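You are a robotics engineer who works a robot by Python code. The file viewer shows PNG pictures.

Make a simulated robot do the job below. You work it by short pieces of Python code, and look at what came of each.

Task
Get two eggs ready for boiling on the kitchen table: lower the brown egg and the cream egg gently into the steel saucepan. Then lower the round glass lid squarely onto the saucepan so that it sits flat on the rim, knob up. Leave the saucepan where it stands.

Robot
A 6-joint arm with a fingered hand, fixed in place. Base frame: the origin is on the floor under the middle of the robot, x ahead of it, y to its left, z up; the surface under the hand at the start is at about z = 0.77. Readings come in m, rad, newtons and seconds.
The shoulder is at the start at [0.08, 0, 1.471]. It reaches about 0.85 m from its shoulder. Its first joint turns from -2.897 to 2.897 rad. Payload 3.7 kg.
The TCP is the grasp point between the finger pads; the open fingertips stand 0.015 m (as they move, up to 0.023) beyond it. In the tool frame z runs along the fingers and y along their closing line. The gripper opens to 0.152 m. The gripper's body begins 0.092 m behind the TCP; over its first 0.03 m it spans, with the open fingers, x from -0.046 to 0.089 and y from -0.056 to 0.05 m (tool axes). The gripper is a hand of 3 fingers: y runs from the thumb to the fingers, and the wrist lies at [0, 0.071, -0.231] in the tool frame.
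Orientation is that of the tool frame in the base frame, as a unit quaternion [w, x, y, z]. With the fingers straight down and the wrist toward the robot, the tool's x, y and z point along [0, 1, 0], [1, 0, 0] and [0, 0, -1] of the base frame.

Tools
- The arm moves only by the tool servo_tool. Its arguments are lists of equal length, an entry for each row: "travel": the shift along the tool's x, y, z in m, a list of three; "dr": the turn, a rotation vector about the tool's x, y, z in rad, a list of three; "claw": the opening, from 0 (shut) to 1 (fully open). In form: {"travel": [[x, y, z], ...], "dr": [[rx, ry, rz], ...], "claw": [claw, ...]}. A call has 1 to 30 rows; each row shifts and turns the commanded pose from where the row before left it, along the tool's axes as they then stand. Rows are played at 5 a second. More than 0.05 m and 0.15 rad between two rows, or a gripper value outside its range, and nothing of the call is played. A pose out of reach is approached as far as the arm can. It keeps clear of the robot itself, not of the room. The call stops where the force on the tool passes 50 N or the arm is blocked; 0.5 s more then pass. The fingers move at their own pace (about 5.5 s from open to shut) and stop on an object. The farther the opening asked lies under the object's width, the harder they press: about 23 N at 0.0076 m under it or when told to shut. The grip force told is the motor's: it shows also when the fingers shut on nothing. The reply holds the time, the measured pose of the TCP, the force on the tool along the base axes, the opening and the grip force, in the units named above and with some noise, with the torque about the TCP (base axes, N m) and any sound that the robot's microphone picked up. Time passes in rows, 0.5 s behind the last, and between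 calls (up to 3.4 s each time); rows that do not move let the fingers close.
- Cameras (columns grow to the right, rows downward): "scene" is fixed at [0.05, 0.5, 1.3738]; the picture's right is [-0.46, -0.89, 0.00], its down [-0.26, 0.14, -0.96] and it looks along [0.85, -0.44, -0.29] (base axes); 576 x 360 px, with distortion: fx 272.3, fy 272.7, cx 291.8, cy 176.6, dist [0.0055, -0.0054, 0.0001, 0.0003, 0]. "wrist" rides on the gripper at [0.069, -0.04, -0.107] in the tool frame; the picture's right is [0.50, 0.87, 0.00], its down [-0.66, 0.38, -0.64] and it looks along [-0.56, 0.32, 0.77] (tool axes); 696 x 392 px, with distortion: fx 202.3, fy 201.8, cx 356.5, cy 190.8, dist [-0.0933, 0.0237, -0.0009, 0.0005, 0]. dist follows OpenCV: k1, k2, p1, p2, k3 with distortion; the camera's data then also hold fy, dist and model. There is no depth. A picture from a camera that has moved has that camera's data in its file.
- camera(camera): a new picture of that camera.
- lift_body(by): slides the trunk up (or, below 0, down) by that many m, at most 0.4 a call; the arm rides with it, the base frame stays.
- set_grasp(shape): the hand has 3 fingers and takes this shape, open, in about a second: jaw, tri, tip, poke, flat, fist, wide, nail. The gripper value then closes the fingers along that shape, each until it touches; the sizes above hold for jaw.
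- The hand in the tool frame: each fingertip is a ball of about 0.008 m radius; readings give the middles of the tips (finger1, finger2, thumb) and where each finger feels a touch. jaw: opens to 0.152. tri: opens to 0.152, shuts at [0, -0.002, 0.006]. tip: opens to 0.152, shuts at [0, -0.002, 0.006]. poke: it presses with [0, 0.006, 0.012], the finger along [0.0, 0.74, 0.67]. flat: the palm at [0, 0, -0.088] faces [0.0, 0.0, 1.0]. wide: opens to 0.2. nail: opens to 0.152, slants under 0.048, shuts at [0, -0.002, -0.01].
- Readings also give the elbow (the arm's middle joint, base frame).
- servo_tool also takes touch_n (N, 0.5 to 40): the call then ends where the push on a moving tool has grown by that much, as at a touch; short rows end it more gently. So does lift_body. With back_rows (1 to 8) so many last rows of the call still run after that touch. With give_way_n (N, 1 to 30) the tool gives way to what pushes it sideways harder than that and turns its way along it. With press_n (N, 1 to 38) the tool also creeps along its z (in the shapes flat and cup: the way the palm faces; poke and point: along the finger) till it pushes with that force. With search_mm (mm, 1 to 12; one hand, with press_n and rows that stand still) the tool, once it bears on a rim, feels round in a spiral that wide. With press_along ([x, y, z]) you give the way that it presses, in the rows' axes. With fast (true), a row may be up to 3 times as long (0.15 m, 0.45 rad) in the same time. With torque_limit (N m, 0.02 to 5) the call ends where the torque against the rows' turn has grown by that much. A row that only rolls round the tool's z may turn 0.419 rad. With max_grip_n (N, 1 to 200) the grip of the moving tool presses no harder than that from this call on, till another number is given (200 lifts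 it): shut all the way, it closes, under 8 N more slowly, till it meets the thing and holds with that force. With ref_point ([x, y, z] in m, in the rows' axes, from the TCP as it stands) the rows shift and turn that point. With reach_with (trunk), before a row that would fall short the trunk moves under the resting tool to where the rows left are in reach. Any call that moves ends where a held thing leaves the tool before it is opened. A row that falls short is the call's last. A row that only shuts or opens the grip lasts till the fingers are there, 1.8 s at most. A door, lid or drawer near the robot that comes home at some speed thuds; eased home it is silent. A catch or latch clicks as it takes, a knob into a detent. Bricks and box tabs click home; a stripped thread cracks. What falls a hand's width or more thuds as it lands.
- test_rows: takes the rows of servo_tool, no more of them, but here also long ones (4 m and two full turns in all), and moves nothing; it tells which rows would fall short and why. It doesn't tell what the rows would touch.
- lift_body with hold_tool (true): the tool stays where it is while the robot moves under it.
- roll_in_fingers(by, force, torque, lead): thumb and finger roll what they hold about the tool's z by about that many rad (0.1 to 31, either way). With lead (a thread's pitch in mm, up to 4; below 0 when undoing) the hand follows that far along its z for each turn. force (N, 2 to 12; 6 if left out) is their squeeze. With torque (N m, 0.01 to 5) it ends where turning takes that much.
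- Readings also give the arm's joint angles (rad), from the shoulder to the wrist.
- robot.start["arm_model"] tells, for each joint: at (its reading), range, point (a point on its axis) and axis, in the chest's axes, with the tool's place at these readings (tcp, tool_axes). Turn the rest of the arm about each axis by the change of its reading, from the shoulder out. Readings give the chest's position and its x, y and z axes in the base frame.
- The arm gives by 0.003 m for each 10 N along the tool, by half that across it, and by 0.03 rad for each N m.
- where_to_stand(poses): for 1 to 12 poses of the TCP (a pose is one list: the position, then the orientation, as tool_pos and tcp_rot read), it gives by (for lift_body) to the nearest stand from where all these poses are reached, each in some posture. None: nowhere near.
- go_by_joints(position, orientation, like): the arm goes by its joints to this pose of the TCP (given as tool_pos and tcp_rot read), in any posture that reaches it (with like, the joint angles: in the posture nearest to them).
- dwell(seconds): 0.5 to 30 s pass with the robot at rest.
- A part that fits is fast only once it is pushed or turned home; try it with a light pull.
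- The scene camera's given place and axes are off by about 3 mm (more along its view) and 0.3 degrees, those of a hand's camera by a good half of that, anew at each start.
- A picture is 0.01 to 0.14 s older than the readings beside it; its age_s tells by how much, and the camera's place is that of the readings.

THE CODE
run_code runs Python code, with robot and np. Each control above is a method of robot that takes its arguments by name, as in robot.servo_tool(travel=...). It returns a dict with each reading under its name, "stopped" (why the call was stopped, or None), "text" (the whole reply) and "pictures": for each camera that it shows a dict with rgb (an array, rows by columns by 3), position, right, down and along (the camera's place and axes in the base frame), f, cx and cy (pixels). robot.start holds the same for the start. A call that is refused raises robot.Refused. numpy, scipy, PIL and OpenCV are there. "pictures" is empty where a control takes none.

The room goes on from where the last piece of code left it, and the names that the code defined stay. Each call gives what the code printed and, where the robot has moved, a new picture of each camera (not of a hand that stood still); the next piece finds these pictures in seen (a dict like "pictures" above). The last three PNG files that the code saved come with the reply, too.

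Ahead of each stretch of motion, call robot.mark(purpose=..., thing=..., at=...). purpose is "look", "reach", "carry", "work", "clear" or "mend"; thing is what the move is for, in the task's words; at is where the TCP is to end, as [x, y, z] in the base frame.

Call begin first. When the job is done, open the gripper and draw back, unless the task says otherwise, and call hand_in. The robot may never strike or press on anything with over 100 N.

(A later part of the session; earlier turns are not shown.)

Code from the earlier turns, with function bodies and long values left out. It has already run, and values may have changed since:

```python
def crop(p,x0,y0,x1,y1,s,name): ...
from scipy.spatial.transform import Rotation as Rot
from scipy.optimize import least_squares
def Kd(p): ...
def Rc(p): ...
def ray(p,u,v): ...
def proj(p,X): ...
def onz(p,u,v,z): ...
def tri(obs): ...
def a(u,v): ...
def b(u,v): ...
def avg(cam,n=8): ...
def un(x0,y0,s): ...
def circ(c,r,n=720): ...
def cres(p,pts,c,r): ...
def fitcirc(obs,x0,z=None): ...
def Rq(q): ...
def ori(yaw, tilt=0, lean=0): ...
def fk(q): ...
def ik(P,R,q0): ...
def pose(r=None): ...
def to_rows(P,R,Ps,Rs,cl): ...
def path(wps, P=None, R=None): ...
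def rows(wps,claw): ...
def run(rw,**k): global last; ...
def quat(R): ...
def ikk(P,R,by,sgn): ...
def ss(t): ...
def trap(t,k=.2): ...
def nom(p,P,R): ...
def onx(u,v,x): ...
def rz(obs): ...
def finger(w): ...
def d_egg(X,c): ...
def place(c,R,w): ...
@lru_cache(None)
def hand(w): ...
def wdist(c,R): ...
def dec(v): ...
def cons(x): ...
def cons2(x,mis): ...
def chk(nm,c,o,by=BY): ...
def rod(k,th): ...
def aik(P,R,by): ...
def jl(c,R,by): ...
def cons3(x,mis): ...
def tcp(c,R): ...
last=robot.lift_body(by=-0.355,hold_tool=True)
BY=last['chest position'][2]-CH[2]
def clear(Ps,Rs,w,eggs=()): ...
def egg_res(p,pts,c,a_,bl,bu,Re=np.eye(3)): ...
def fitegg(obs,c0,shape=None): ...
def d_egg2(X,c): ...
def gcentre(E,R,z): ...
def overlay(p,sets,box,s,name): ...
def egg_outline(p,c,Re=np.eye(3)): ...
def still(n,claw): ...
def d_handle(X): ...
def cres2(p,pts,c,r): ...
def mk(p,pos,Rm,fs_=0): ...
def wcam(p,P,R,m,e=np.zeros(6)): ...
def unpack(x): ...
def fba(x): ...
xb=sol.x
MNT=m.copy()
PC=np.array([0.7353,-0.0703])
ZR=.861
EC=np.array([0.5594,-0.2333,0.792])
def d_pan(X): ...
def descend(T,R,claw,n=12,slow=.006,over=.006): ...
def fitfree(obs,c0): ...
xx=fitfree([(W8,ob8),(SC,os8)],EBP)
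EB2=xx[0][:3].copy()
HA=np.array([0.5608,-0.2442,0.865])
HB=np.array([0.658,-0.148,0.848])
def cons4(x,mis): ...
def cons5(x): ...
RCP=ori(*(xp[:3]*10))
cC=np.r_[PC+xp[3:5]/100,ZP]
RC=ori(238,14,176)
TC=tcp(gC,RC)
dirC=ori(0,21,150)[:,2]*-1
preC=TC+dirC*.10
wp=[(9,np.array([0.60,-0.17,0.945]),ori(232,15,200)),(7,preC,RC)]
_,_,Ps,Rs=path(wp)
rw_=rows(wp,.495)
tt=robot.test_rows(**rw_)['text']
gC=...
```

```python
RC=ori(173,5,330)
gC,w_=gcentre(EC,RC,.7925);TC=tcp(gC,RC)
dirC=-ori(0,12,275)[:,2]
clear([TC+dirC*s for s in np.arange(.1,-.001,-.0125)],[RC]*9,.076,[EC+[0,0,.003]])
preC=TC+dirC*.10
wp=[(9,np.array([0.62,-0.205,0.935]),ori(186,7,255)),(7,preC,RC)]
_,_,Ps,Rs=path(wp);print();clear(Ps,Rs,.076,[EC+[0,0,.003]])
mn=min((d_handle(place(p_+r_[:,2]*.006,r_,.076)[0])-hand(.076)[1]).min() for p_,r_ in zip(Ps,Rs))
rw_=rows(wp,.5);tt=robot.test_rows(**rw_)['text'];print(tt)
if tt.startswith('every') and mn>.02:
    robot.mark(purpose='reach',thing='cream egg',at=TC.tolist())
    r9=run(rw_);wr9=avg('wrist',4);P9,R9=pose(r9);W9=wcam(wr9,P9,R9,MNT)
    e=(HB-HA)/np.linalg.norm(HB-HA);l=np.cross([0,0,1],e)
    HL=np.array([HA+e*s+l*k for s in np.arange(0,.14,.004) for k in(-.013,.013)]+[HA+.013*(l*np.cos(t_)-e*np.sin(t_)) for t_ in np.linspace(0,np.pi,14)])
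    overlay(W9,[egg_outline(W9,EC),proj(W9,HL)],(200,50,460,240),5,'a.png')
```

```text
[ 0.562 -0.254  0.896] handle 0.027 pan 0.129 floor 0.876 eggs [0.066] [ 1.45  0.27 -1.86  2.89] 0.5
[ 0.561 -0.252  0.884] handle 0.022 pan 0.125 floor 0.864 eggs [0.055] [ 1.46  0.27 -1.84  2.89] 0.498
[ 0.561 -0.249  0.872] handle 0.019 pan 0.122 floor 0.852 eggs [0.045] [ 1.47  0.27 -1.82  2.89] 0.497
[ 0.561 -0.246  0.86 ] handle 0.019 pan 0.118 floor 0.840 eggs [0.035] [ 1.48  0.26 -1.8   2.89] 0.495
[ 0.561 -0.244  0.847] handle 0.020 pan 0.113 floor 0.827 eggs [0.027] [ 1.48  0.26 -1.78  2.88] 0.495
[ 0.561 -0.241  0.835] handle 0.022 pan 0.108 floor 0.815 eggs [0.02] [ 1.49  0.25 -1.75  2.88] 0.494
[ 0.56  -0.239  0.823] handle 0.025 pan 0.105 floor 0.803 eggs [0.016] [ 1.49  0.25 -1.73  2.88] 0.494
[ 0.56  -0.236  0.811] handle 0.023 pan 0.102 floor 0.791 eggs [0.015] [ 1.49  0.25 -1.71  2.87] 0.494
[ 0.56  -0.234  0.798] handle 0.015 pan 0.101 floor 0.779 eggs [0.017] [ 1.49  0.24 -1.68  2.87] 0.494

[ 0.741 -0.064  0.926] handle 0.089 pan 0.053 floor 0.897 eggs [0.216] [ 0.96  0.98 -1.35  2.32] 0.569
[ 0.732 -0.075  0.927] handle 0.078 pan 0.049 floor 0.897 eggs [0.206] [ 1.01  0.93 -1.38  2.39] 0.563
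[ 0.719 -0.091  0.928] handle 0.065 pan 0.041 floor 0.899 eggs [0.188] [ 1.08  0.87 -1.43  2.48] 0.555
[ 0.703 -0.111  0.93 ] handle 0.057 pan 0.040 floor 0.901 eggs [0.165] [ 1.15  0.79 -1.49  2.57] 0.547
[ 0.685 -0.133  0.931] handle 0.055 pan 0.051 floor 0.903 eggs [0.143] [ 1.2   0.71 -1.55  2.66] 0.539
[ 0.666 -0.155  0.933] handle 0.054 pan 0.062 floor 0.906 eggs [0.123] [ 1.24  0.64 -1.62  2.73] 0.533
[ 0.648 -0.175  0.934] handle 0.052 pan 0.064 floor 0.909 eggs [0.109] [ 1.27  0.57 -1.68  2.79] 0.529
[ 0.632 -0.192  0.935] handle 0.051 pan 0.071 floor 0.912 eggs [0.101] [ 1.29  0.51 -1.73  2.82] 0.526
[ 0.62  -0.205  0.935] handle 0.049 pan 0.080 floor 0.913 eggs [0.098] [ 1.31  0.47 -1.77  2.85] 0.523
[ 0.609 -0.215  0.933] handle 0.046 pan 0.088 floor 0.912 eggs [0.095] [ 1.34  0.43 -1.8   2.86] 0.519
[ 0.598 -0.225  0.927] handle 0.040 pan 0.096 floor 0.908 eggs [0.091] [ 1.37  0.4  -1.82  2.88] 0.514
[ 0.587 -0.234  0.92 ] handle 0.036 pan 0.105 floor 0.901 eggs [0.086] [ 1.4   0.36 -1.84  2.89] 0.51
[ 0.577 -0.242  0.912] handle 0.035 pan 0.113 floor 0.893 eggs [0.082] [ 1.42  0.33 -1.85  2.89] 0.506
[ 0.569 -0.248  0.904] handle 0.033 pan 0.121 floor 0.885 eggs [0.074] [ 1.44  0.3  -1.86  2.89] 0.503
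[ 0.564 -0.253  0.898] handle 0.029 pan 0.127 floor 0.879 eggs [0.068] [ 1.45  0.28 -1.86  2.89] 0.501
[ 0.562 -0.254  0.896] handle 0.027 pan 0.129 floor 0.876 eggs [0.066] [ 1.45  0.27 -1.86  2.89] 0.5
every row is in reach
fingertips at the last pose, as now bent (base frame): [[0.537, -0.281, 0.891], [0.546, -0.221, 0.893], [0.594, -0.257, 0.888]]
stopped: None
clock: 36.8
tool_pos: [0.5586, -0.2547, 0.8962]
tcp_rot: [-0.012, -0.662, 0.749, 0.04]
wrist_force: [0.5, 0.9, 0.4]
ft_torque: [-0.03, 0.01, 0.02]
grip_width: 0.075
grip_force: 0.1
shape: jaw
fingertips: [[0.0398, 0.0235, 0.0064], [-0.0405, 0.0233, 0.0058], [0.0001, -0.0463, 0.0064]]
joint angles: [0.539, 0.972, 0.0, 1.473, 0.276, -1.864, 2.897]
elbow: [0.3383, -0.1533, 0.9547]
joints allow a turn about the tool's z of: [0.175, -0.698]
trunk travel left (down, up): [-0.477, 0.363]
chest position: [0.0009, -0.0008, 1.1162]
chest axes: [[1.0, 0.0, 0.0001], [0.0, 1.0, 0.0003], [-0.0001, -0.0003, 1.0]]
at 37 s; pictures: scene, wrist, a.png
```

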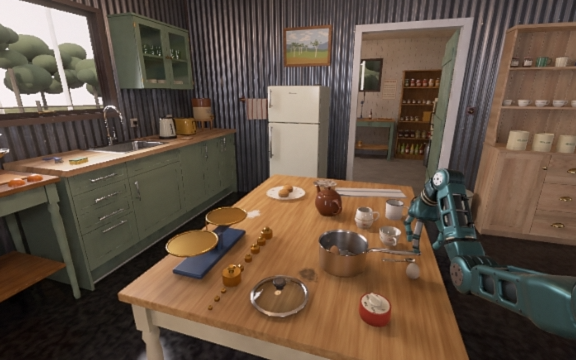

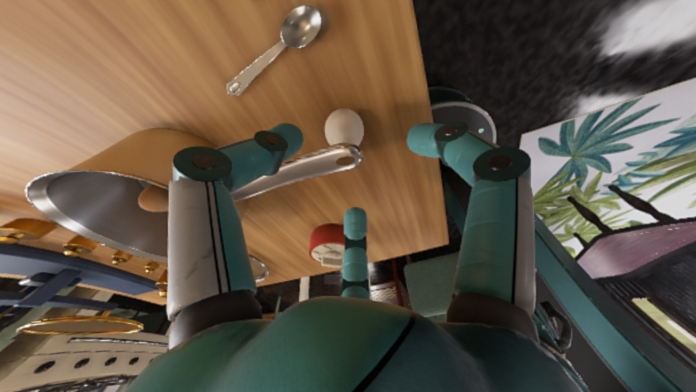

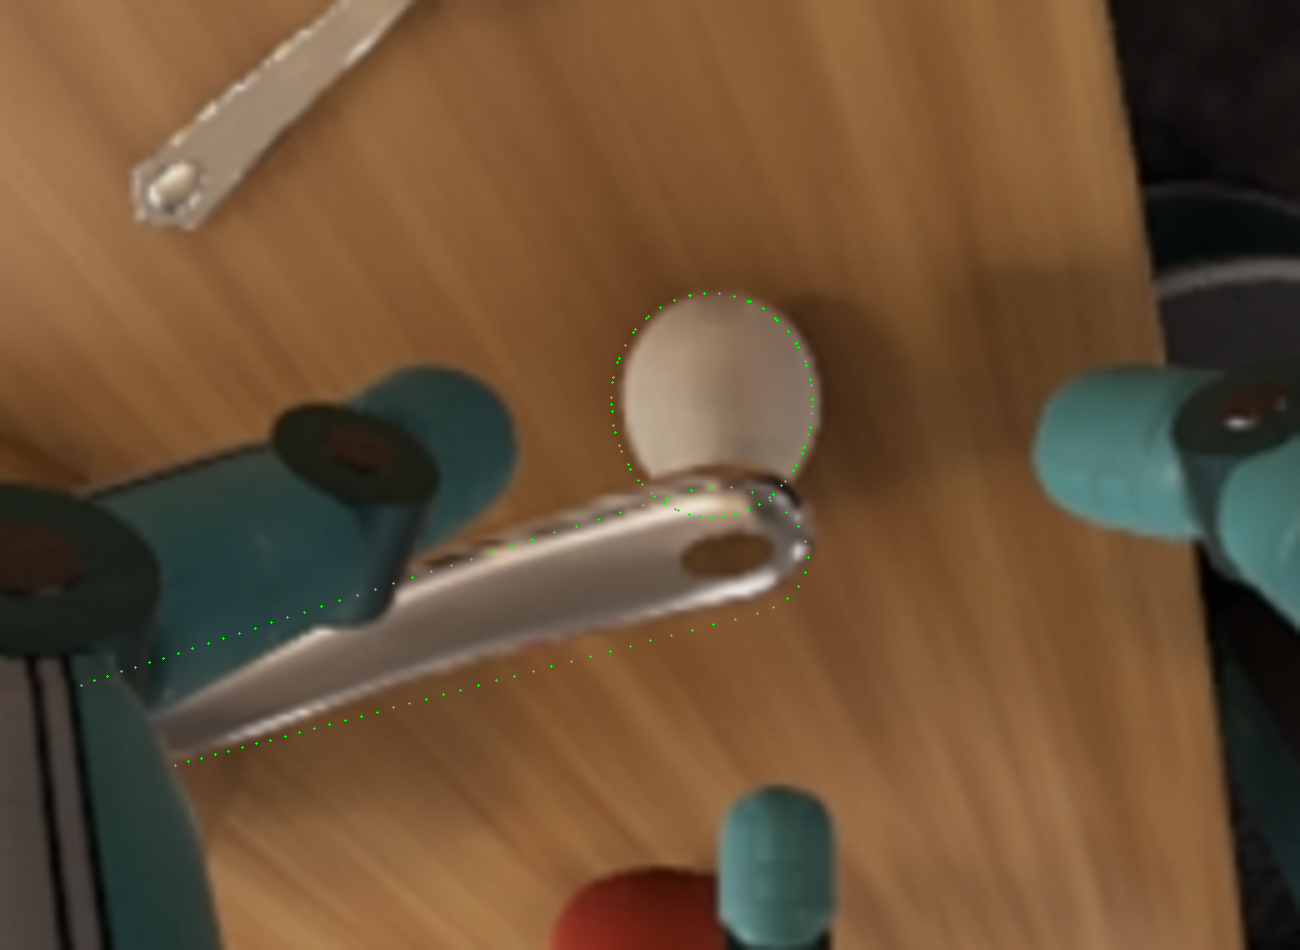

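```python
import re,ast
def cmd_err(rw,T,R):
    tx=robot.test_rows(**rw)['text'];F=np.array(ast.literal_eval(tx.split('(base frame): ')[1].split('\n')[0]))
    return F.mean(0)-(T+R@np.mean(last['fingertips'],0)),tx.startswith('every')
EC=np.array([0.558,-0.2339,0.792])
gC,w_=gcentre(EC,RC,.791);TC=tcp(gC,RC)
cl=[.5]*8+[.47,.44,.41,.39]
er,ok=cmd_err(rows([(12,TC,RC)],cl),TC,RC);print(er,ok,TC)
robot.mark(purpose='reach',thing='cream egg',at=TC.tolist())
if ok:
    r10=run(rows([(12,TC-er,RC)],cl),touch_n=3)
    wr10=avg('wrist',4);P10,R10=pose(r10);W10=wcam(wr10,P10,R10,MNT)
    overlay(W10,[egg_outline(W10,EC)],(170,100,540,340),4,'a.png')
```

```text
[0.00054944 0.00129291 0.00017906] True [ 0.55839215 -0.23411481  0.79697717]
stopped: None
clock: 41.6
tool_pos: [0.5603, -0.2333, 0.7969]
tcp_rot: [-0.015, -0.662, 0.748, 0.044]
wrist_force: [0.1, 0.9, 0.4]
ft_torque: [0.01, 0.03, -0.02]
grip_width: 0.0595
grip_force: 0.1
shape: jaw
fingertips: [[0.0321, 0.0179, 0.0064], [-0.0318, 0.0181, 0.0052], [0.0005, -0.0373, 0.0061]]
joint angles: [0.504, 0.771, 0.0, 1.475, 0.244, -1.676, 2.871]
elbow: [0.3108, -0.1261, 0.8972]
joints allow a turn about the tool's z of: [0.175, -1.222]
trunk travel left (down, up): [-0.477, 0.363]
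chest position: [0.001, -0.0006, 1.1162]
chest axes: [[1.0, 0.0, -0.0001], [0.0, 1.0, 0.0001], [0.0001, -0.0001, 1.0]]
at 42 s; pictures: scene, wrist, a.png
```

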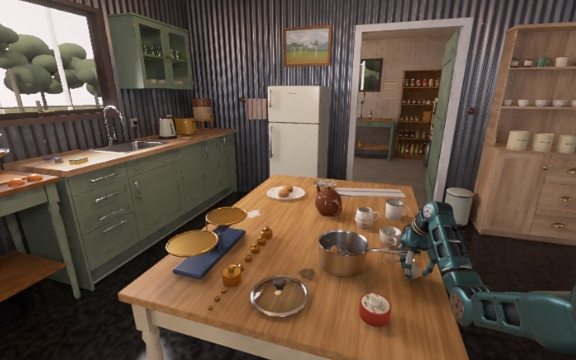

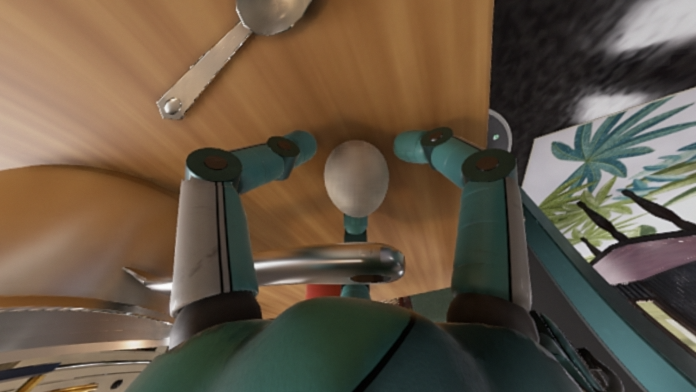

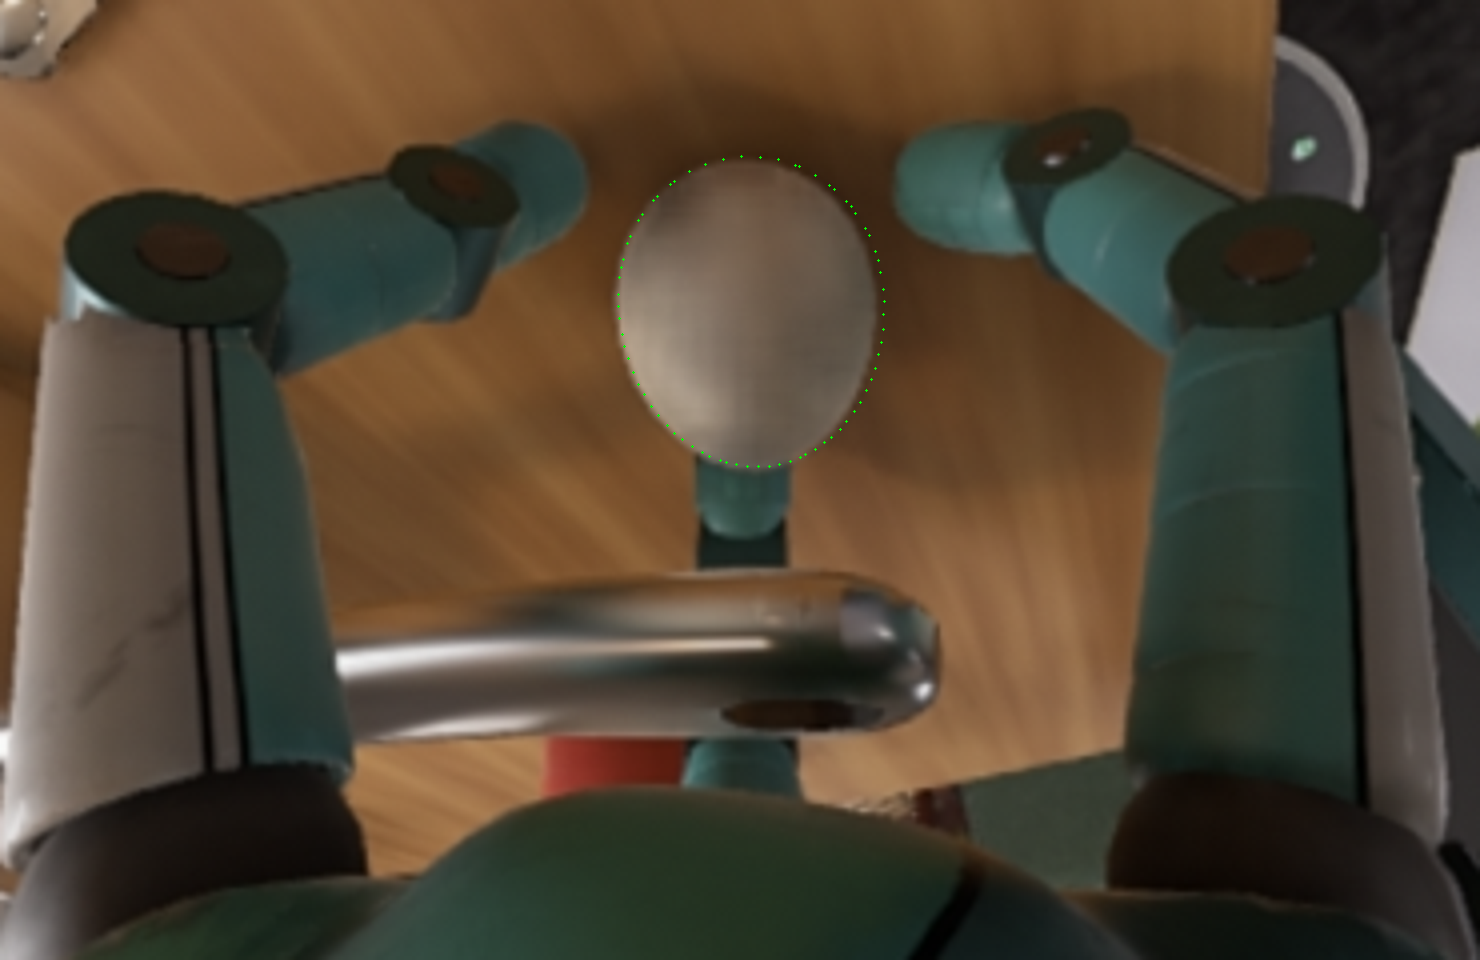

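```python
r11=run(still(2,0.2),max_grip_n=5)
P11,R11=pose(r11)
d_=np.array([np.cos(np.radians(232)),np.sin(np.radians(232)),0])
TCP_=tcp(cC,RCP)
wp=[(2,P11+d_*.003+[0,0,.009],R11),(6,P11+d_*.060+[0,0,.022],ori(176,3,310)),(6,P11+d_*.064+[0,0,.115],ori(183,2,200)),(6,np.array([0.60,-0.215,.94]),ori(186,11,100)),(10,TCP_+[0,0,.105],RCP)]
_,_,Ps,Rs=path(wp);clear(Ps,Rs,.039)
print([round(float((d_handle(np.array([p_+r_@R11.T@(EC+[0,0,k]-P11) for k in(0,.011)]))-.0218).min()),3) for p_,r_ in zip(Ps,Rs)])
rw_=rows(wp,.2);print(cmd_err(rw_,wp[-1][1],RCP))
```

```text
stopped: None
clock: 42.9
tool_pos: [0.5594, -0.2348, 0.7978]
tcp_rot: [-0.015, -0.662, 0.748, 0.043]
wrist_force: [0.5, 0.8, 0.1]
mean force: [-0.02, -0.07, 0.11]
ft_torque: [0.0, 0.04, 0.0]
grip_width: 0.0375
grip_force: 4.5
shape: jaw
fingertips: [[0.0235, 0.0138, 0.0054], [-0.0239, 0.0144, 0.0068], [0.0, -0.0259, 0.006]]
touch: [[0.0167, 0.0119, 0.0059], [-0.0177, 0.0113, 0.0061], [0.0003, -0.0198, 0.0064]]
joint angles: [0.504, 0.77, 0.0, 1.478, 0.244, -1.677, 2.871]
elbow: [0.3088, -0.1276, 0.8936]
joints allow a turn about the tool's z of: [0.175, -1.222]
trunk travel left (down, up): [-0.477, 0.363]
chest position: [0.001, -0.0006, 1.1162]
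chest axes: [[1.0, 0.0, -0.0001], [0.0, 1.0, 0.0001], [0.0001, -0.0001, 1.0]]
[ 0.559 -0.236  0.802] handle 0.015 pan 0.105 floor 0.783 eggs [] [ 1.48  0.25 -1.69  2.87] 0.495
[ 0.558 -0.237  0.807] handle 0.016 pan 0.109 floor 0.788 eggs [] [ 1.49  0.25 -1.7   2.87] 0.494
[ 0.554 -0.242  0.809] handle 0.017 pan 0.114 floor 0.791 eggs [] [ 1.5   0.26 -1.71  2.86] 0.492
[ 0.548 -0.25   0.811] handle 0.018 pan 0.124 floor 0.793 eggs [] [ 1.51  0.28 -1.72  2.84] 0.49
[ 0.54  -0.26   0.813] handle 0.019 pan 0.137 floor 0.795 eggs [] [ 1.53  0.3  -1.74  2.82] 0.487
[ 0.532 -0.27   0.814] handle 0.020 pan 0.149 floor 0.797 eggs [] [ 1.54  0.33 -1.75  2.8 ] 0.484
[ 0.525 -0.278  0.817] handle 0.023 pan 0.159 floor 0.799 eggs [] [ 1.56  0.36 -1.75  2.77] 0.482
[ 0.522 -0.282  0.82 ] handle 0.025 pan 0.163 floor 0.803 eggs [] [ 1.57  0.38 -1.76  2.76] 0.48
[ 0.522 -0.283  0.828] handle 0.022 pan 0.164 floor 0.812 eggs [] [ 1.58  0.39 -1.78  2.76] 0.477
[ 0.521 -0.284  0.844] handle 0.019 pan 0.166 floor 0.827 eggs [] [ 1.6   0.42 -1.81  2.75] 0.474
[ 0.521 -0.284  0.864] handle 0.018 pan 0.171 floor 0.847 eggs [] [ 1.62  0.45 -1.85  2.75] 0.47
[ 0.52  -0.285  0.884] handle 0.021 pan 0.177 floor 0.867 eggs [] [ 1.63  0.47 -1.89  2.76] 0.467
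[ 0.52  -0.285  0.902] handle 0.030 pan 0.184 floor 0.885 eggs [] [ 1.64  0.5  -1.92  2.76] 0.466
[ 0.52  -0.285  0.913] handle 0.038 pan 0.187 floor 0.896 eggs [] [ 1.64  0.51 -1.94  2.76] 0.465
[ 0.524 -0.282  0.92 ] handle 0.041 pan 0.184 floor 0.903 eggs [] [ 1.65  0.49 -1.95  2.75] 0.465
[ 0.535 -0.272  0.926] handle 0.043 pan 0.172 floor 0.909 eggs [] [ 1.65  0.45 -1.95  2.74] 0.465
[ 0.55  -0.259  0.932] handle 0.046 pan 0.156 floor 0.913 eggs [] [ 1.64  0.39 -1.94  2.73] 0.466
[ 0.567 -0.244  0.936] handle 0.049 pan 0.137 floor 0.917 eggs [] [ 1.63  0.32 -1.92  2.72] 0.468
[ 0.585 -0.228  0.939] handle 0.053 pan 0.119 floor 0.919 eggs [] [ 1.6   0.25 -1.89  2.71] 0.473
[ 0.6   -0.215  0.94 ] handle 0.055 pan 0.104 floor 0.919 eggs [] [ 1.57  0.19 -1.86  2.7 ] 0.479
[ 0.615 -0.202  0.939] handle 0.056 pan 0.090 floor 0.917 eggs [] [ 1.53  0.13 -1.82  2.7 ] 0.487
[ 0.631 -0.188  0.937] handle 0.055 pan 0.075 floor 0.914 eggs [] [ 1.47  0.07 -1.77  2.71] 0.497
[ 0.649 -0.173  0.933] handle 0.054 pan 0.061 floor 0.910 eggs [] [ 1.39  0.01 -1.71  2.72] 0.51
[ 0.667 -0.157  0.929] handle 0.052 pan 0.048 floor 0.905 eggs [] [ 1.3  -0.05 -1.65  2.73] 0.525
[ 0.685 -0.142  0.924] handle 0.049 pan 0.039 floor 0.900 eggs [] [ 1.19 -0.1  -1.58  2.75] 0.54
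[ 0.701 -0.129  0.919] handle 0.050 pan 0.039 floor 0.895 eggs [] [ 1.07 -0.15 -1.5   2.78] 0.556
[ 0.715 -0.117  0.915] handle 0.056 pan 0.046 floor 0.891 eggs [] [ 0.95 -0.19 -1.43  2.81] 0.57
[ 0.726 -0.107  0.911] handle 0.064 pan 0.048 floor 0.887 eggs [] [ 0.82 -0.22 -1.36  2.84] 0.582
[ 0.733 -0.101  0.909] handle 0.068 pan 0.049 floor 0.884 eggs [] [ 0.72 -0.25 -1.31  2.87] 0.589
[ 0.736 -0.099  0.908] handle 0.069 pan 0.048 floor 0.883 eggs [] [ 0.68 -0.25 -1.28  2.88] 0.592
[0.03, 0.025, 0.023, 0.022, 0.024, 0.029, 0.034, 0.035, 0.031, 0.025, 0.023, 0.024, 0.031, 0.038, 0.038, 0.035, 0.033, 0.037, 0.043, 0.047, 0.048, 0.048, 0.048, 0.047, 0.045, 0.045, 0.05, 0.056, 0.062, 0.064]
(array([-0.00080531,  0.00145426, -0.00076677]), True)
at 43 s; pictures: scene, wrist
```

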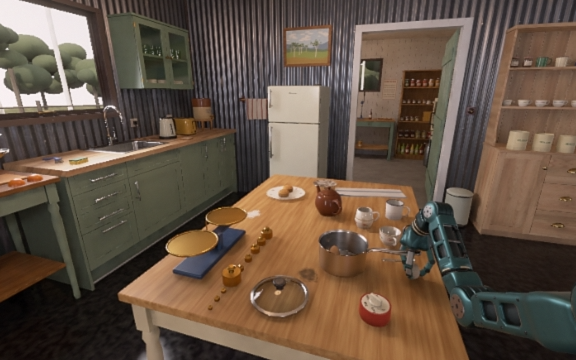

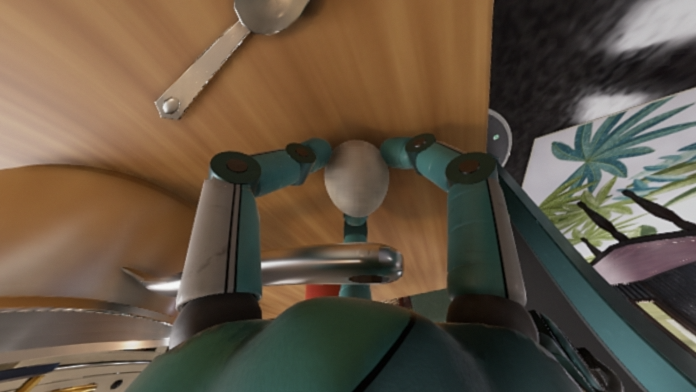

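```python
robot.mark(purpose='carry',thing='cream egg',at=TCP_.tolist())
r12=run(rw_)
wr12=avg('wrist',4);P12,R12=pose(r12);W12=wcam(wr12,P12,R12,MNT)
ReB=Rot.from_rotvec([xx[0][3],xx[0][4],0]).as_matrix()
overlay(W12,[egg_outline(W12,EB2,ReB),proj(W12,circ([*PC,.7728],.0832,120)),proj(W12,circ([*PC,ZR],.09,120))],(130,0,500,260),4,'a.png')
```

```text
stopped: None
clock: 49.6
tool_pos: [0.7351, -0.098, 0.9067]
tcp_rot: [0.158, 0.722, -0.662, 0.125]
wrist_force: [-0.6, -0.1, -1.3]
ft_torque: [0.01, -0.02, 0.02]
grip_width: 0.0372
grip_force: 4.3
shape: jaw
fingertips: [[0.0231, 0.013, 0.0067], [-0.0239, 0.0144, 0.0068], [0.0, -0.0259, 0.006]]
touch: [[0.017, 0.0127, 0.0055], [-0.0184, 0.0115, 0.0064], [0.0004, -0.0196, 0.0057]]
joint angles: [0.021, 1.276, 0.0, 0.707, -0.253, -1.293, 2.871]
elbow: [0.4177, -0.0084, 1.0516]
joints allow a turn about the tool's z of: [0.0, -0.524]
trunk travel left (down, up): [-0.477, 0.363]
chest position: [0.0011, -0.0005, 1.1162]
chest axes: [[1.0, 0.0, -0.0002], [0.0, 1.0, 0.0], [0.0002, 0.0, 1.0]]
at 50 s; pictures: scene, wrist, a.png
```

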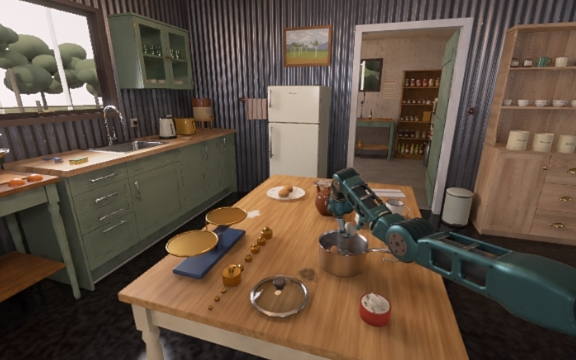

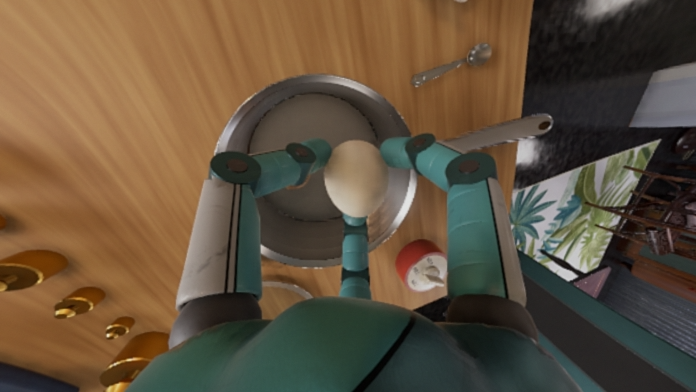

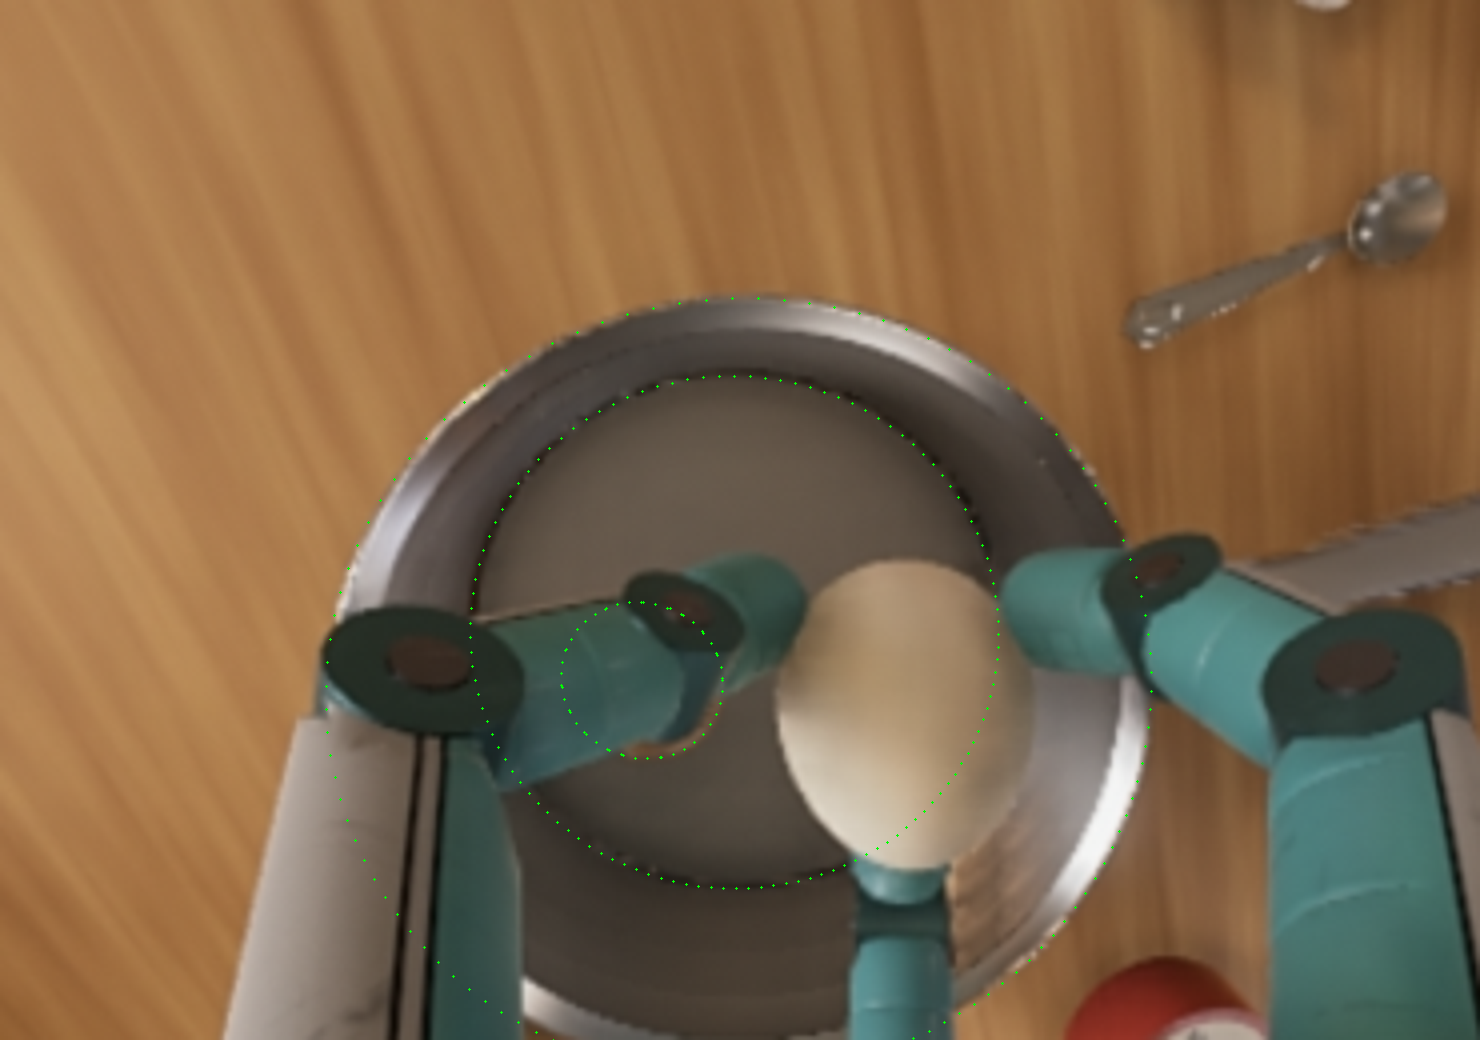

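```python
cC[2]=.795;T=tcp(cC,RCP)
rw_=descend(T,RCP,.2,over=.005);er,ok=cmd_err(rw_,T-[0,0,.005],RCP);print(er,ok,T)
er[2]=0;rw_=descend(T-er*.6,RCP,.2,over=.005);print(cmd_err(rw_,T-[0,0,.005],RCP))
robot.mark(purpose='carry',thing='cream egg',at=T.tolist())
if ok:
    r13=run(rw_,touch_n=1.5)
    wr13=avg('wrist',4);P13,R13=pose(r13);W13=wcam(wr13,P13,R13,MNT)
    overlay(W13,[egg_outline(W13,EB2,ReB),proj(W13,circ([*PC,.7728],.0832,120)),proj(W13,circ([*PC,ZR],.09,120))],(30,0,560,330),3,'a.png')
```

```text
[0.00095328 0.00114983 0.00153299] True [ 0.73608891 -0.09881559  0.80051846]
(array([0.00028661, 0.00048316, 0.00186632]), True)
stopped: stopped in row 20: the force on the tool changed by as much as was asked; the commanded pose now lies on the row's line, as far along as the tool got
clock: 56.0
tool_pos: [0.736, -0.0978, 0.8011]
tcp_rot: [0.155, 0.719, -0.666, 0.123]
wrist_force: [0.3, -0.1, 0.8]
ft_torque: [-0.02, 0.02, 0.02]
grip_width: 0.0357
grip_force: 5.2
shape: jaw
fingertips: [[0.0231, 0.013, 0.0067], [-0.0229, 0.0126, 0.0066], [0.0001, -0.0268, 0.0058]]
touch: [[0.0171, 0.0125, 0.006], [-0.0181, 0.0108, 0.0065], [-0.0001, -0.0193, 0.0073]]
joint angles: [0.023, 1.173, 0.0, 0.536, -0.283, -1.028, 2.958]
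elbow: [0.4105, -0.0087, 1.0166]
joints allow a turn about the tool's z of: [0.0, -0.349]
trunk travel left (down, up): [-0.477, 0.363]
chest position: [0.0009, -0.0005, 1.1162]
chest axes: [[1.0, 0.0, 0.0001], [0.0, 1.0, 0.0], [-0.0001, 0.0, 1.0]]
stopped in row 20: the force on the tool changed by as much as was asked; the commanded pose now lies on the row's line, as far along as the tool got
at 56 s; pictures: scene, wrist, a.png
```

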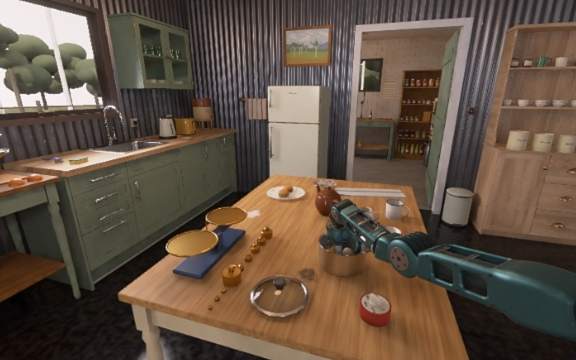

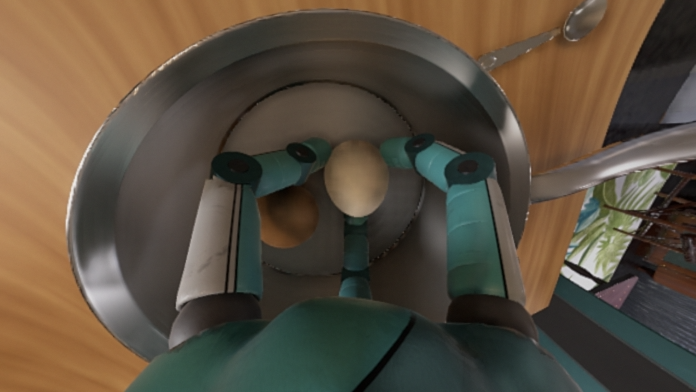

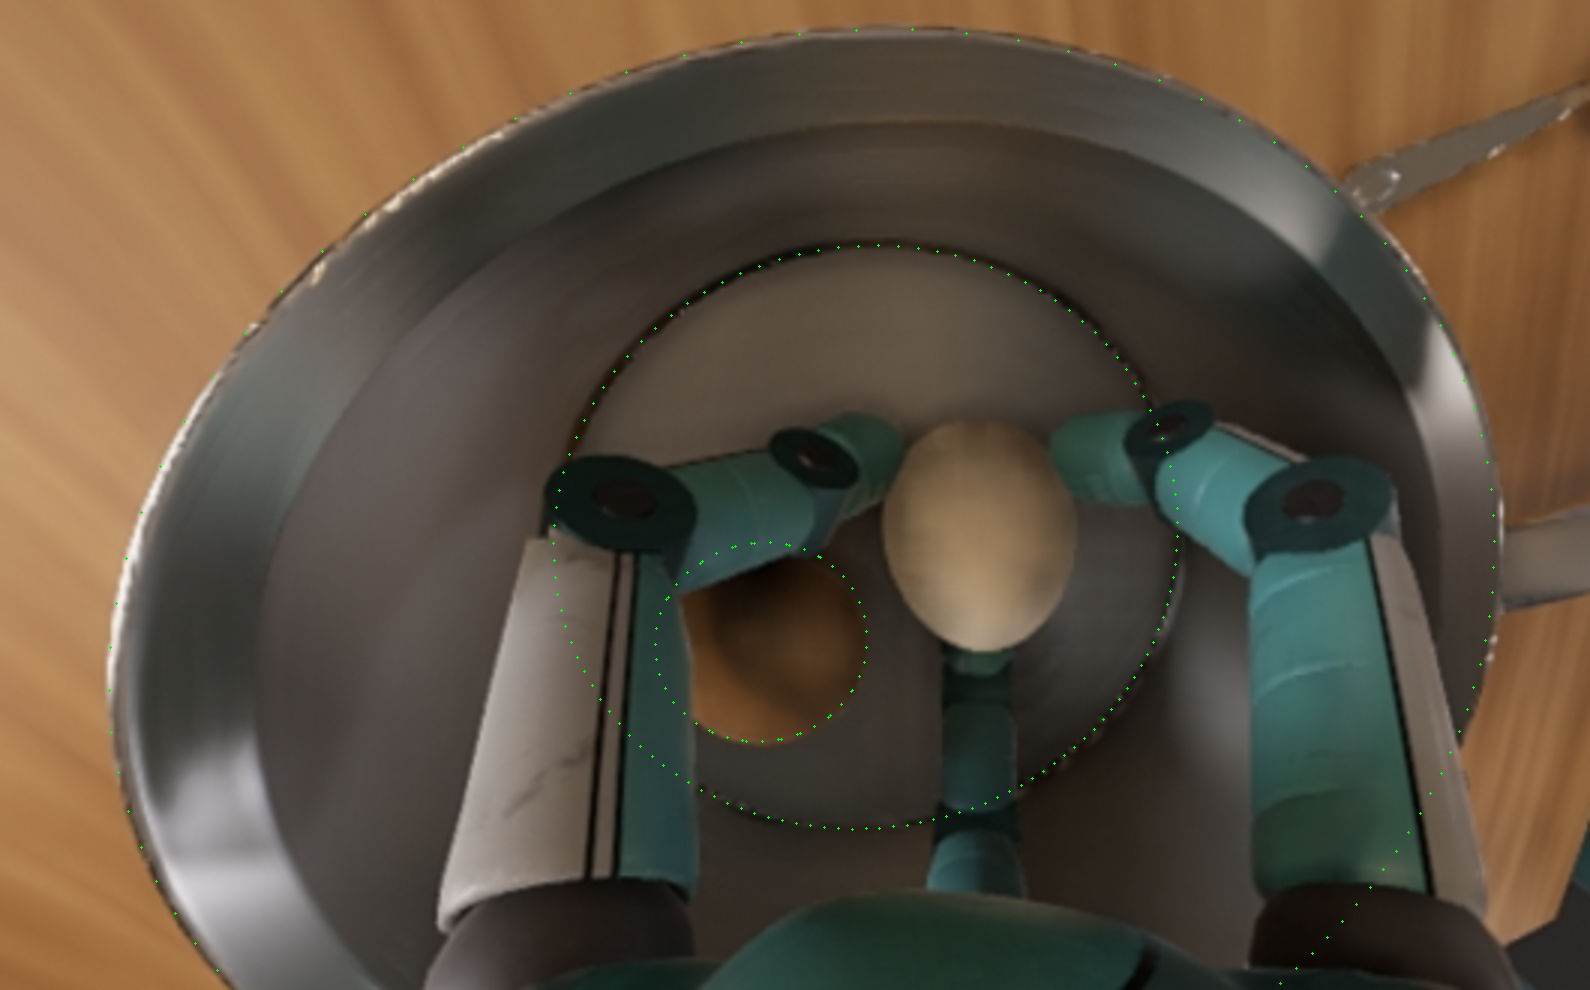

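```python
robot.mark(purpose='clear',thing='cream egg',at=(P13+[0,0.01,.12]).tolist())
r14=run(still(2,0.33))
P14,R14=pose(r14)
A1=P14-R14[:,2]*.02
wp=[(4,A1,R14),(7,np.r_[A1[:2]+[-.002,.006],.92],ori(188,21,90))]
_,_,Ps,Rs=path(wp);clear(Ps,Rs,.05,[EB2+[0,0,.003]])
rw_=rows(wp,.33);print(cmd_err(rw_,wp[-1][1],wp[-1][2]))
```

```text
stopped: None
clock: 57.3
tool_pos: [0.736, -0.0979, 0.8009]
tcp_rot: [0.155, 0.719, -0.666, 0.123]
wrist_force: [-0.5, -1.2, 0.0]
mean force: [-0.11, -0.17, 0.37]
ft_torque: [0.0, 0.0, 0.0]
grip_width: 0.0485
grip_force: 0.0
shape: jaw
fingertips: [[0.0295, 0.0169, 0.0068], [-0.0289, 0.0168, 0.0068], [-0.0003, -0.0326, 0.0063]]
joint angles: [0.023, 1.173, 0.0, 0.534, -0.283, -1.028, 2.958]
elbow: [0.4105, -0.0087, 1.0166]
joints allow a turn about the tool's z of: [0.0, -0.349]
trunk travel left (down, up): [-0.477, 0.363]
chest position: [0.001, -0.0005, 1.1162]
chest axes: [[1.0, 0.0, -0.0001], [0.0, 1.0, 0.0], [0.0001, 0.0, 1.0]]
[ 0.736 -0.097  0.803] handle 0.025 pan 0.007 floor 0.776 eggs [0.008] [ 0.54 -0.28 -1.04  2.96] 0.6
[ 0.736 -0.095  0.807] handle 0.027 pan 0.006 floor 0.780 eggs [0.007] [ 0.55 -0.29 -1.05  2.96] 0.6
[ 0.736 -0.092  0.813] handle 0.029 pan 0.006 floor 0.786 eggs [0.006] [ 0.57 -0.29 -1.07  2.96] 0.599
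[ 0.737 -0.09   0.819] handle 0.031 pan 0.006 floor 0.793 eggs [0.006] [ 0.59 -0.28 -1.09  2.95] 0.598
[ 0.736 -0.089  0.83 ] handle 0.033 pan 0.009 floor 0.803 eggs [0.008] [ 0.62 -0.28 -1.12  2.94] 0.596
[ 0.736 -0.088  0.846] handle 0.036 pan 0.015 floor 0.820 eggs [0.017] [ 0.67 -0.26 -1.17  2.92] 0.593
[ 0.736 -0.087  0.865] handle 0.042 pan 0.025 floor 0.839 eggs [0.031] [ 0.71 -0.24 -1.23  2.89] 0.59
[ 0.735 -0.086  0.885] handle 0.053 pan 0.036 floor 0.859 eggs [0.048] [ 0.75 -0.22 -1.28  2.86] 0.588
[ 0.735 -0.085  0.903] handle 0.066 pan 0.048 floor 0.877 eggs [0.064] [ 0.77 -0.2  -1.32  2.84] 0.586
[ 0.735 -0.084  0.915] handle 0.076 pan 0.057 floor 0.889 eggs [0.075] [ 0.78 -0.19 -1.34  2.83] 0.585
[ 0.735 -0.084  0.92 ] handle 0.080 pan 0.061 floor 0.894 eggs [0.08] [ 0.78 -0.18 -1.35  2.83] 0.585
(array([ 0.0000906 , -0.00065313,  0.00113897]), True)
at 57 s; pictures: scene, wrist
```

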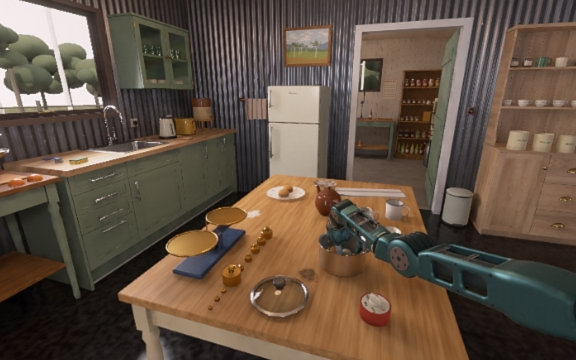

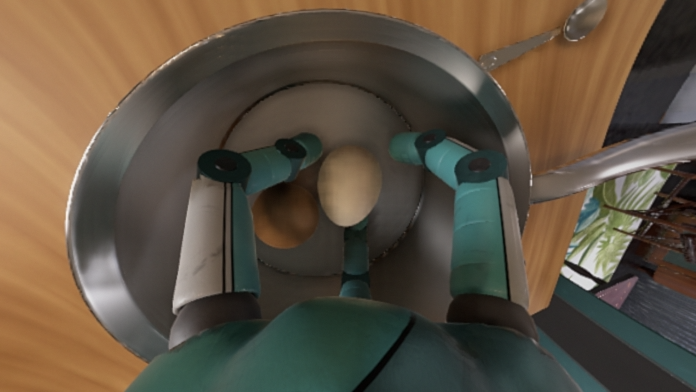

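```python
wr14=avg('wrist',4);W14=wcam(wr14,P14,R14,MNT)
crop(wr14,240,120,420,270,7,'a.png')
```

```text
at 57 s; pictures: a.png
```

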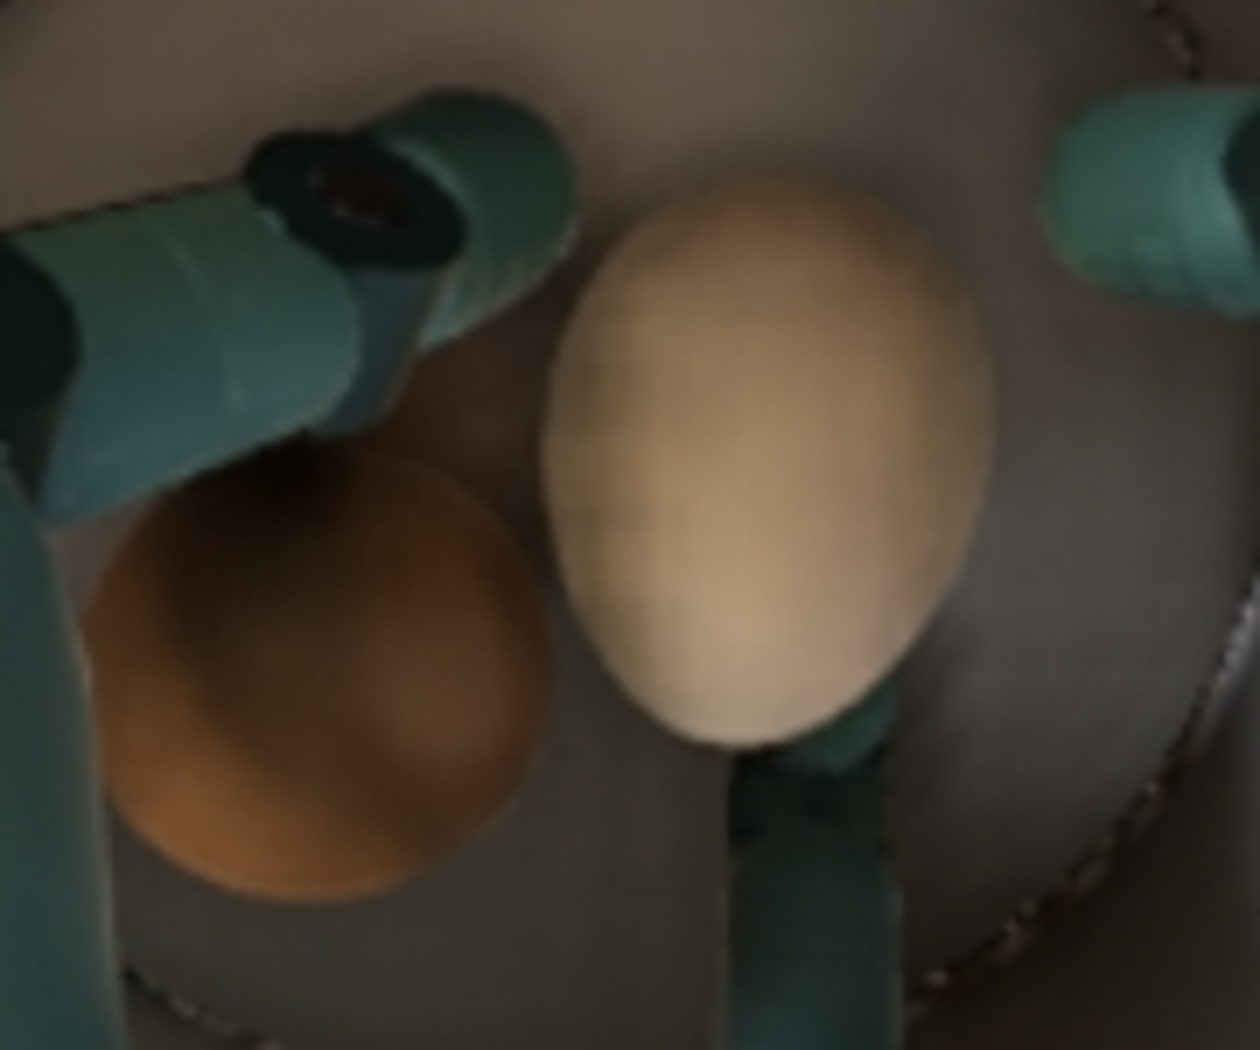

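```python
f14=un(240,120,7)
o14=[f14(*q) for q in[(540,460),(570,315),(650,215),(770,170),(890,200),(970,295),(997,420),(965,560),(890,675),(810,732),(740,750),(660,725),(580,630)]]
yy=fitfree([(W14,o14)],np.array([.737,-.095,.7955]));print(yy)
s=least_squares(lambda x:np.r_[egg_res(W14,o14,np.r_[x[:2],.7955],*xb[57:60],Rot.from_rotvec([x[2],x[3],0]).as_matrix())],[.737,-.095,-.6,0]);print(s.x,np.std(s.fun))
EC2=np.r_[s.x[:2],.7955];ReC=Rot.from_rotvec([*s.x[2:],0]).as_matrix()
def cl2(p_,r_,w):
    X,rad=place(p_+r_[:,2]*.006,r_,w)
    return [round(float(v),4) for v in((d_egg2((X-EC2)@ReC,np.zeros(3))-rad).min(),(d_egg2((X-EB2)@ReB,np.zeros(3))-rad).min(),(d_pan(X)-rad).min())]
for dt,dl in[(0,0),(15,100),(23,90),(23,110),(30,110)]:
    d=-ori(0,dt,dl)[:,2];print(dt,dl,[cl2(P14+d*k,R14,.05) for k in(0,.01,.02,.03,.04)])
```

```text
(array([ 0.7361, -0.0956,  0.7958, -0.7987, -0.0913]), np.float64(0.27176087693396267))
[ 0.7357471  -0.09491231 -0.77376448 -0.07220757] 0.2721076167925074
0 0 [[-0.0002, 0.0065, 0.0061], [-0.0037, 0.0088, 0.0066], [-0.0048, 0.0117, 0.0066], [-0.0029, 0.0151, 0.0093], [0.0021, 0.0194, 0.0114]]
15 100 [[-0.0002, 0.0065, 0.0061], [-0.0016, 0.0063, 0.0072], [-0.0009, 0.0066, 0.0077], [0.0023, 0.0075, 0.0103], [0.0078, 0.0101, 0.0121]]
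23 90 [[-0.0002, 0.0065, 0.0061], [-0.0009, 0.0051, 0.0068], [0.0004, 0.004, 0.0068], [0.004, 0.0034, 0.0083], [0.0097, 0.0049, 0.0084]]
23 110 [[-0.0002, 0.0065, 0.0061], [-0.0002, 0.0048, 0.0081], [0.0019, 0.0038, 0.0095], [0.0062, 0.0037, 0.0097], [0.012, 0.0054, 0.0061]]
30 110 [[-0.0002, 0.0065, 0.0061], [0.0009, 0.0036, 0.0085], [0.0037, 0.0014, 0.0102], [0.006, 0.0002, 0.0066], [0.0101, 0.0009, 0.0018]]
at 57 s; pictures: none, as the robot has not moved
```

```python
A1=P14-ori(0,23,115)[:,2]*.028
LID=np.array([0.6877,0.2065]);RL=ori(214)
wp=[(5,A1,R14),(7,np.r_[A1[:2]+[-.003,.012],.92],ori(188,20,92))]
_,_,Ps,Rs=path(wp);print([cl2(p_,r_,.05) for p_,r_ in zip(Ps,Rs)])
rw_=rows(wp,.33);er,ok=cmd_err(rw_,wp[-1][1],wp[-1][2])
if ok:
    robot.mark(purpose='clear',thing='cream egg',at=Ps[-1].tolist())
    r15=run(rw_);wr15=avg('wrist',1);P15,R15=pose(r15);crop(wr15,200,50,460,270,5,'b.png')
    wp=[(6,np.array([.708,.07,.93]),ori(202,8,95)),(8,np.r_[LID,.88],RL)]
    _,_,Ps,Rs=path(wp);clear(Ps,Rs,.065)
    rw_=rows(wp,.42);er,ok=cmd_err(rw_,wp[-1][1],wp[-1][2]);print(er,ok)
    if ok and r15['stopped'] is None and 'touch' not in r15['text']:
        robot.mark(purpose='reach',thing='glass lid',at=[*LID,.82])
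        r16=run(rw_);wr16=avg('wrist',4);P16,R16=pose(r16);W16=wcam(wr16,P16,R16,MNT)
        crop(wr16,240,20,470,220,6,'a.png')
```

```text
[[-0.0001, 0.006, 0.007], [0.0002, 0.0049, 0.0081], [0.0011, 0.0038, 0.0094], [0.003, 0.0033, 0.0106], [0.0055, 0.004, 0.0102], [0.0102, 0.0071, 0.0083], [0.02, 0.0164, 0.0127], [0.0344, 0.0309, 0.026], [0.0506, 0.0474, 0.0388], [0.0654, 0.0625, 0.048], [0.0761, 0.0735, 0.0538], [0.0802, 0.0777, 0.0563]]
stopped: None
clock: 60.2
tool_pos: [0.7268, -0.0754, 0.9198]
tcp_rot: [0.129, 0.743, -0.645, 0.121]
wrist_force: [-0.5, -0.7, 0.4]
ft_torque: [-0.02, -0.02, 0.02]
grip_width: 0.0485
grip_force: 0.0
shape: jaw
fingertips: [[0.0295, 0.0169, 0.0068], [-0.0289, 0.0168, 0.0068], [-0.0003, -0.0326, 0.0063]]
joint angles: [0.009, 1.223, 0.0, 0.894, -0.178, -1.4, 2.827]
elbow: [0.414, -0.0059, 1.0323]
joints allow a turn about the tool's z of: [0.175, -0.698]
trunk travel left (down, up): [-0.477, 0.363]
chest position: [0.001, -0.0005, 1.1162]
chest axes: [[1.0, 0.0, -0.0001], [0.0, 1.0, 0.0], [0.0001, 0.0, 1.0]]
[ 0.726 -0.067  0.921] handle 0.079 pan 0.045 floor 0.893 eggs [] [ 0.92 -0.16 -1.42  2.83] 0.573
[ 0.723 -0.047  0.922] handle 0.087 pan 0.039 floor 0.896 eggs [] [ 0.94 -0.13 -1.45  2.83] 0.57
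[ 0.72  -0.018  0.925] handle 0.102 pan 0.039 floor 0.900 eggs [] [ 0.96 -0.08 -1.49  2.83] 0.568
[0.715 0.014 0.927] handle 0.124 pan 0.049 floor 0.905 eggs [] [ 0.98 -0.03 -1.52  2.84] 0.567
[0.711 0.045 0.929] handle 0.147 pan 0.059 floor 0.908 eggs [] [ 0.98  0.02 -1.53  2.85] 0.566
[0.708 0.07  0.93 ] handle 0.167 pan 0.060 floor 0.910 eggs [] [ 0.98  0.05 -1.54  2.86] 0.566
[0.705 0.091 0.928] handle 0.184 pan 0.064 floor 0.909 eggs [] [ 0.98  0.08 -1.54  2.87] 0.566
[0.702 0.114 0.922] handle 0.202 pan 0.072 floor 0.904 eggs [] [ 0.98  0.1  -1.53  2.87] 0.566
[0.698 0.137 0.914] handle 0.221 pan 0.083 floor 0.896 eggs [] [ 0.97  0.12 -1.51  2.88] 0.567
[0.695 0.158 0.905] handle 0.236 pan 0.097 floor 0.888 eggs [] [ 0.96  0.15 -1.49  2.88] 0.568
[0.692 0.178 0.896] handle 0.248 pan 0.112 floor 0.879 eggs [] [ 0.95  0.16 -1.46  2.88] 0.57
[0.69  0.193 0.888] handle 0.258 pan 0.123 floor 0.871 eggs [] [ 0.93  0.18 -1.43  2.88] 0.572
[0.688 0.203 0.882] handle 0.266 pan 0.128 floor 0.866 eggs [] [ 0.92  0.19 -1.41  2.88] 0.573
[0.688 0.206 0.88 ] handle 0.268 pan 0.130 floor 0.864 eggs [] [ 0.91  0.19 -1.41  2.88] 0.574
[ 0.00188139 -0.00087873  0.0023    ] True
stopped: None
clock: 63.5
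tool_pos: [0.6897, 0.2048, 0.8822]
tcp_rot: [-0.003, 0.883, -0.47, -0.003]
wrist_force: [0.5, 0.0, -0.6]
ft_torque: [0.03, 0.01, 0.01]
grip_width: 0.062
grip_force: 0.1
shape: jaw
fingertips: [[0.0348, 0.0199, 0.0055], [-0.0346, 0.0198, 0.0065], [0.0, -0.0399, 0.0064]]
joint angles: [-0.288, 1.175, 0.0, 0.894, 0.204, -1.396, 2.875]
elbow: [0.3948, 0.0922, 1.0194]
joints allow a turn about the tool's z of: [0.0, -0.698]
trunk travel left (down, up): [-0.477, 0.363]
chest position: [0.001, -0.0006, 1.1162]
chest axes: [[1.0, 0.0, -0.0001], [0.0, 1.0, 0.0001], [0.0001, -0.0001, 1.0]]
at 64 s; pictures: scene, wrist, b.png, a.png
```

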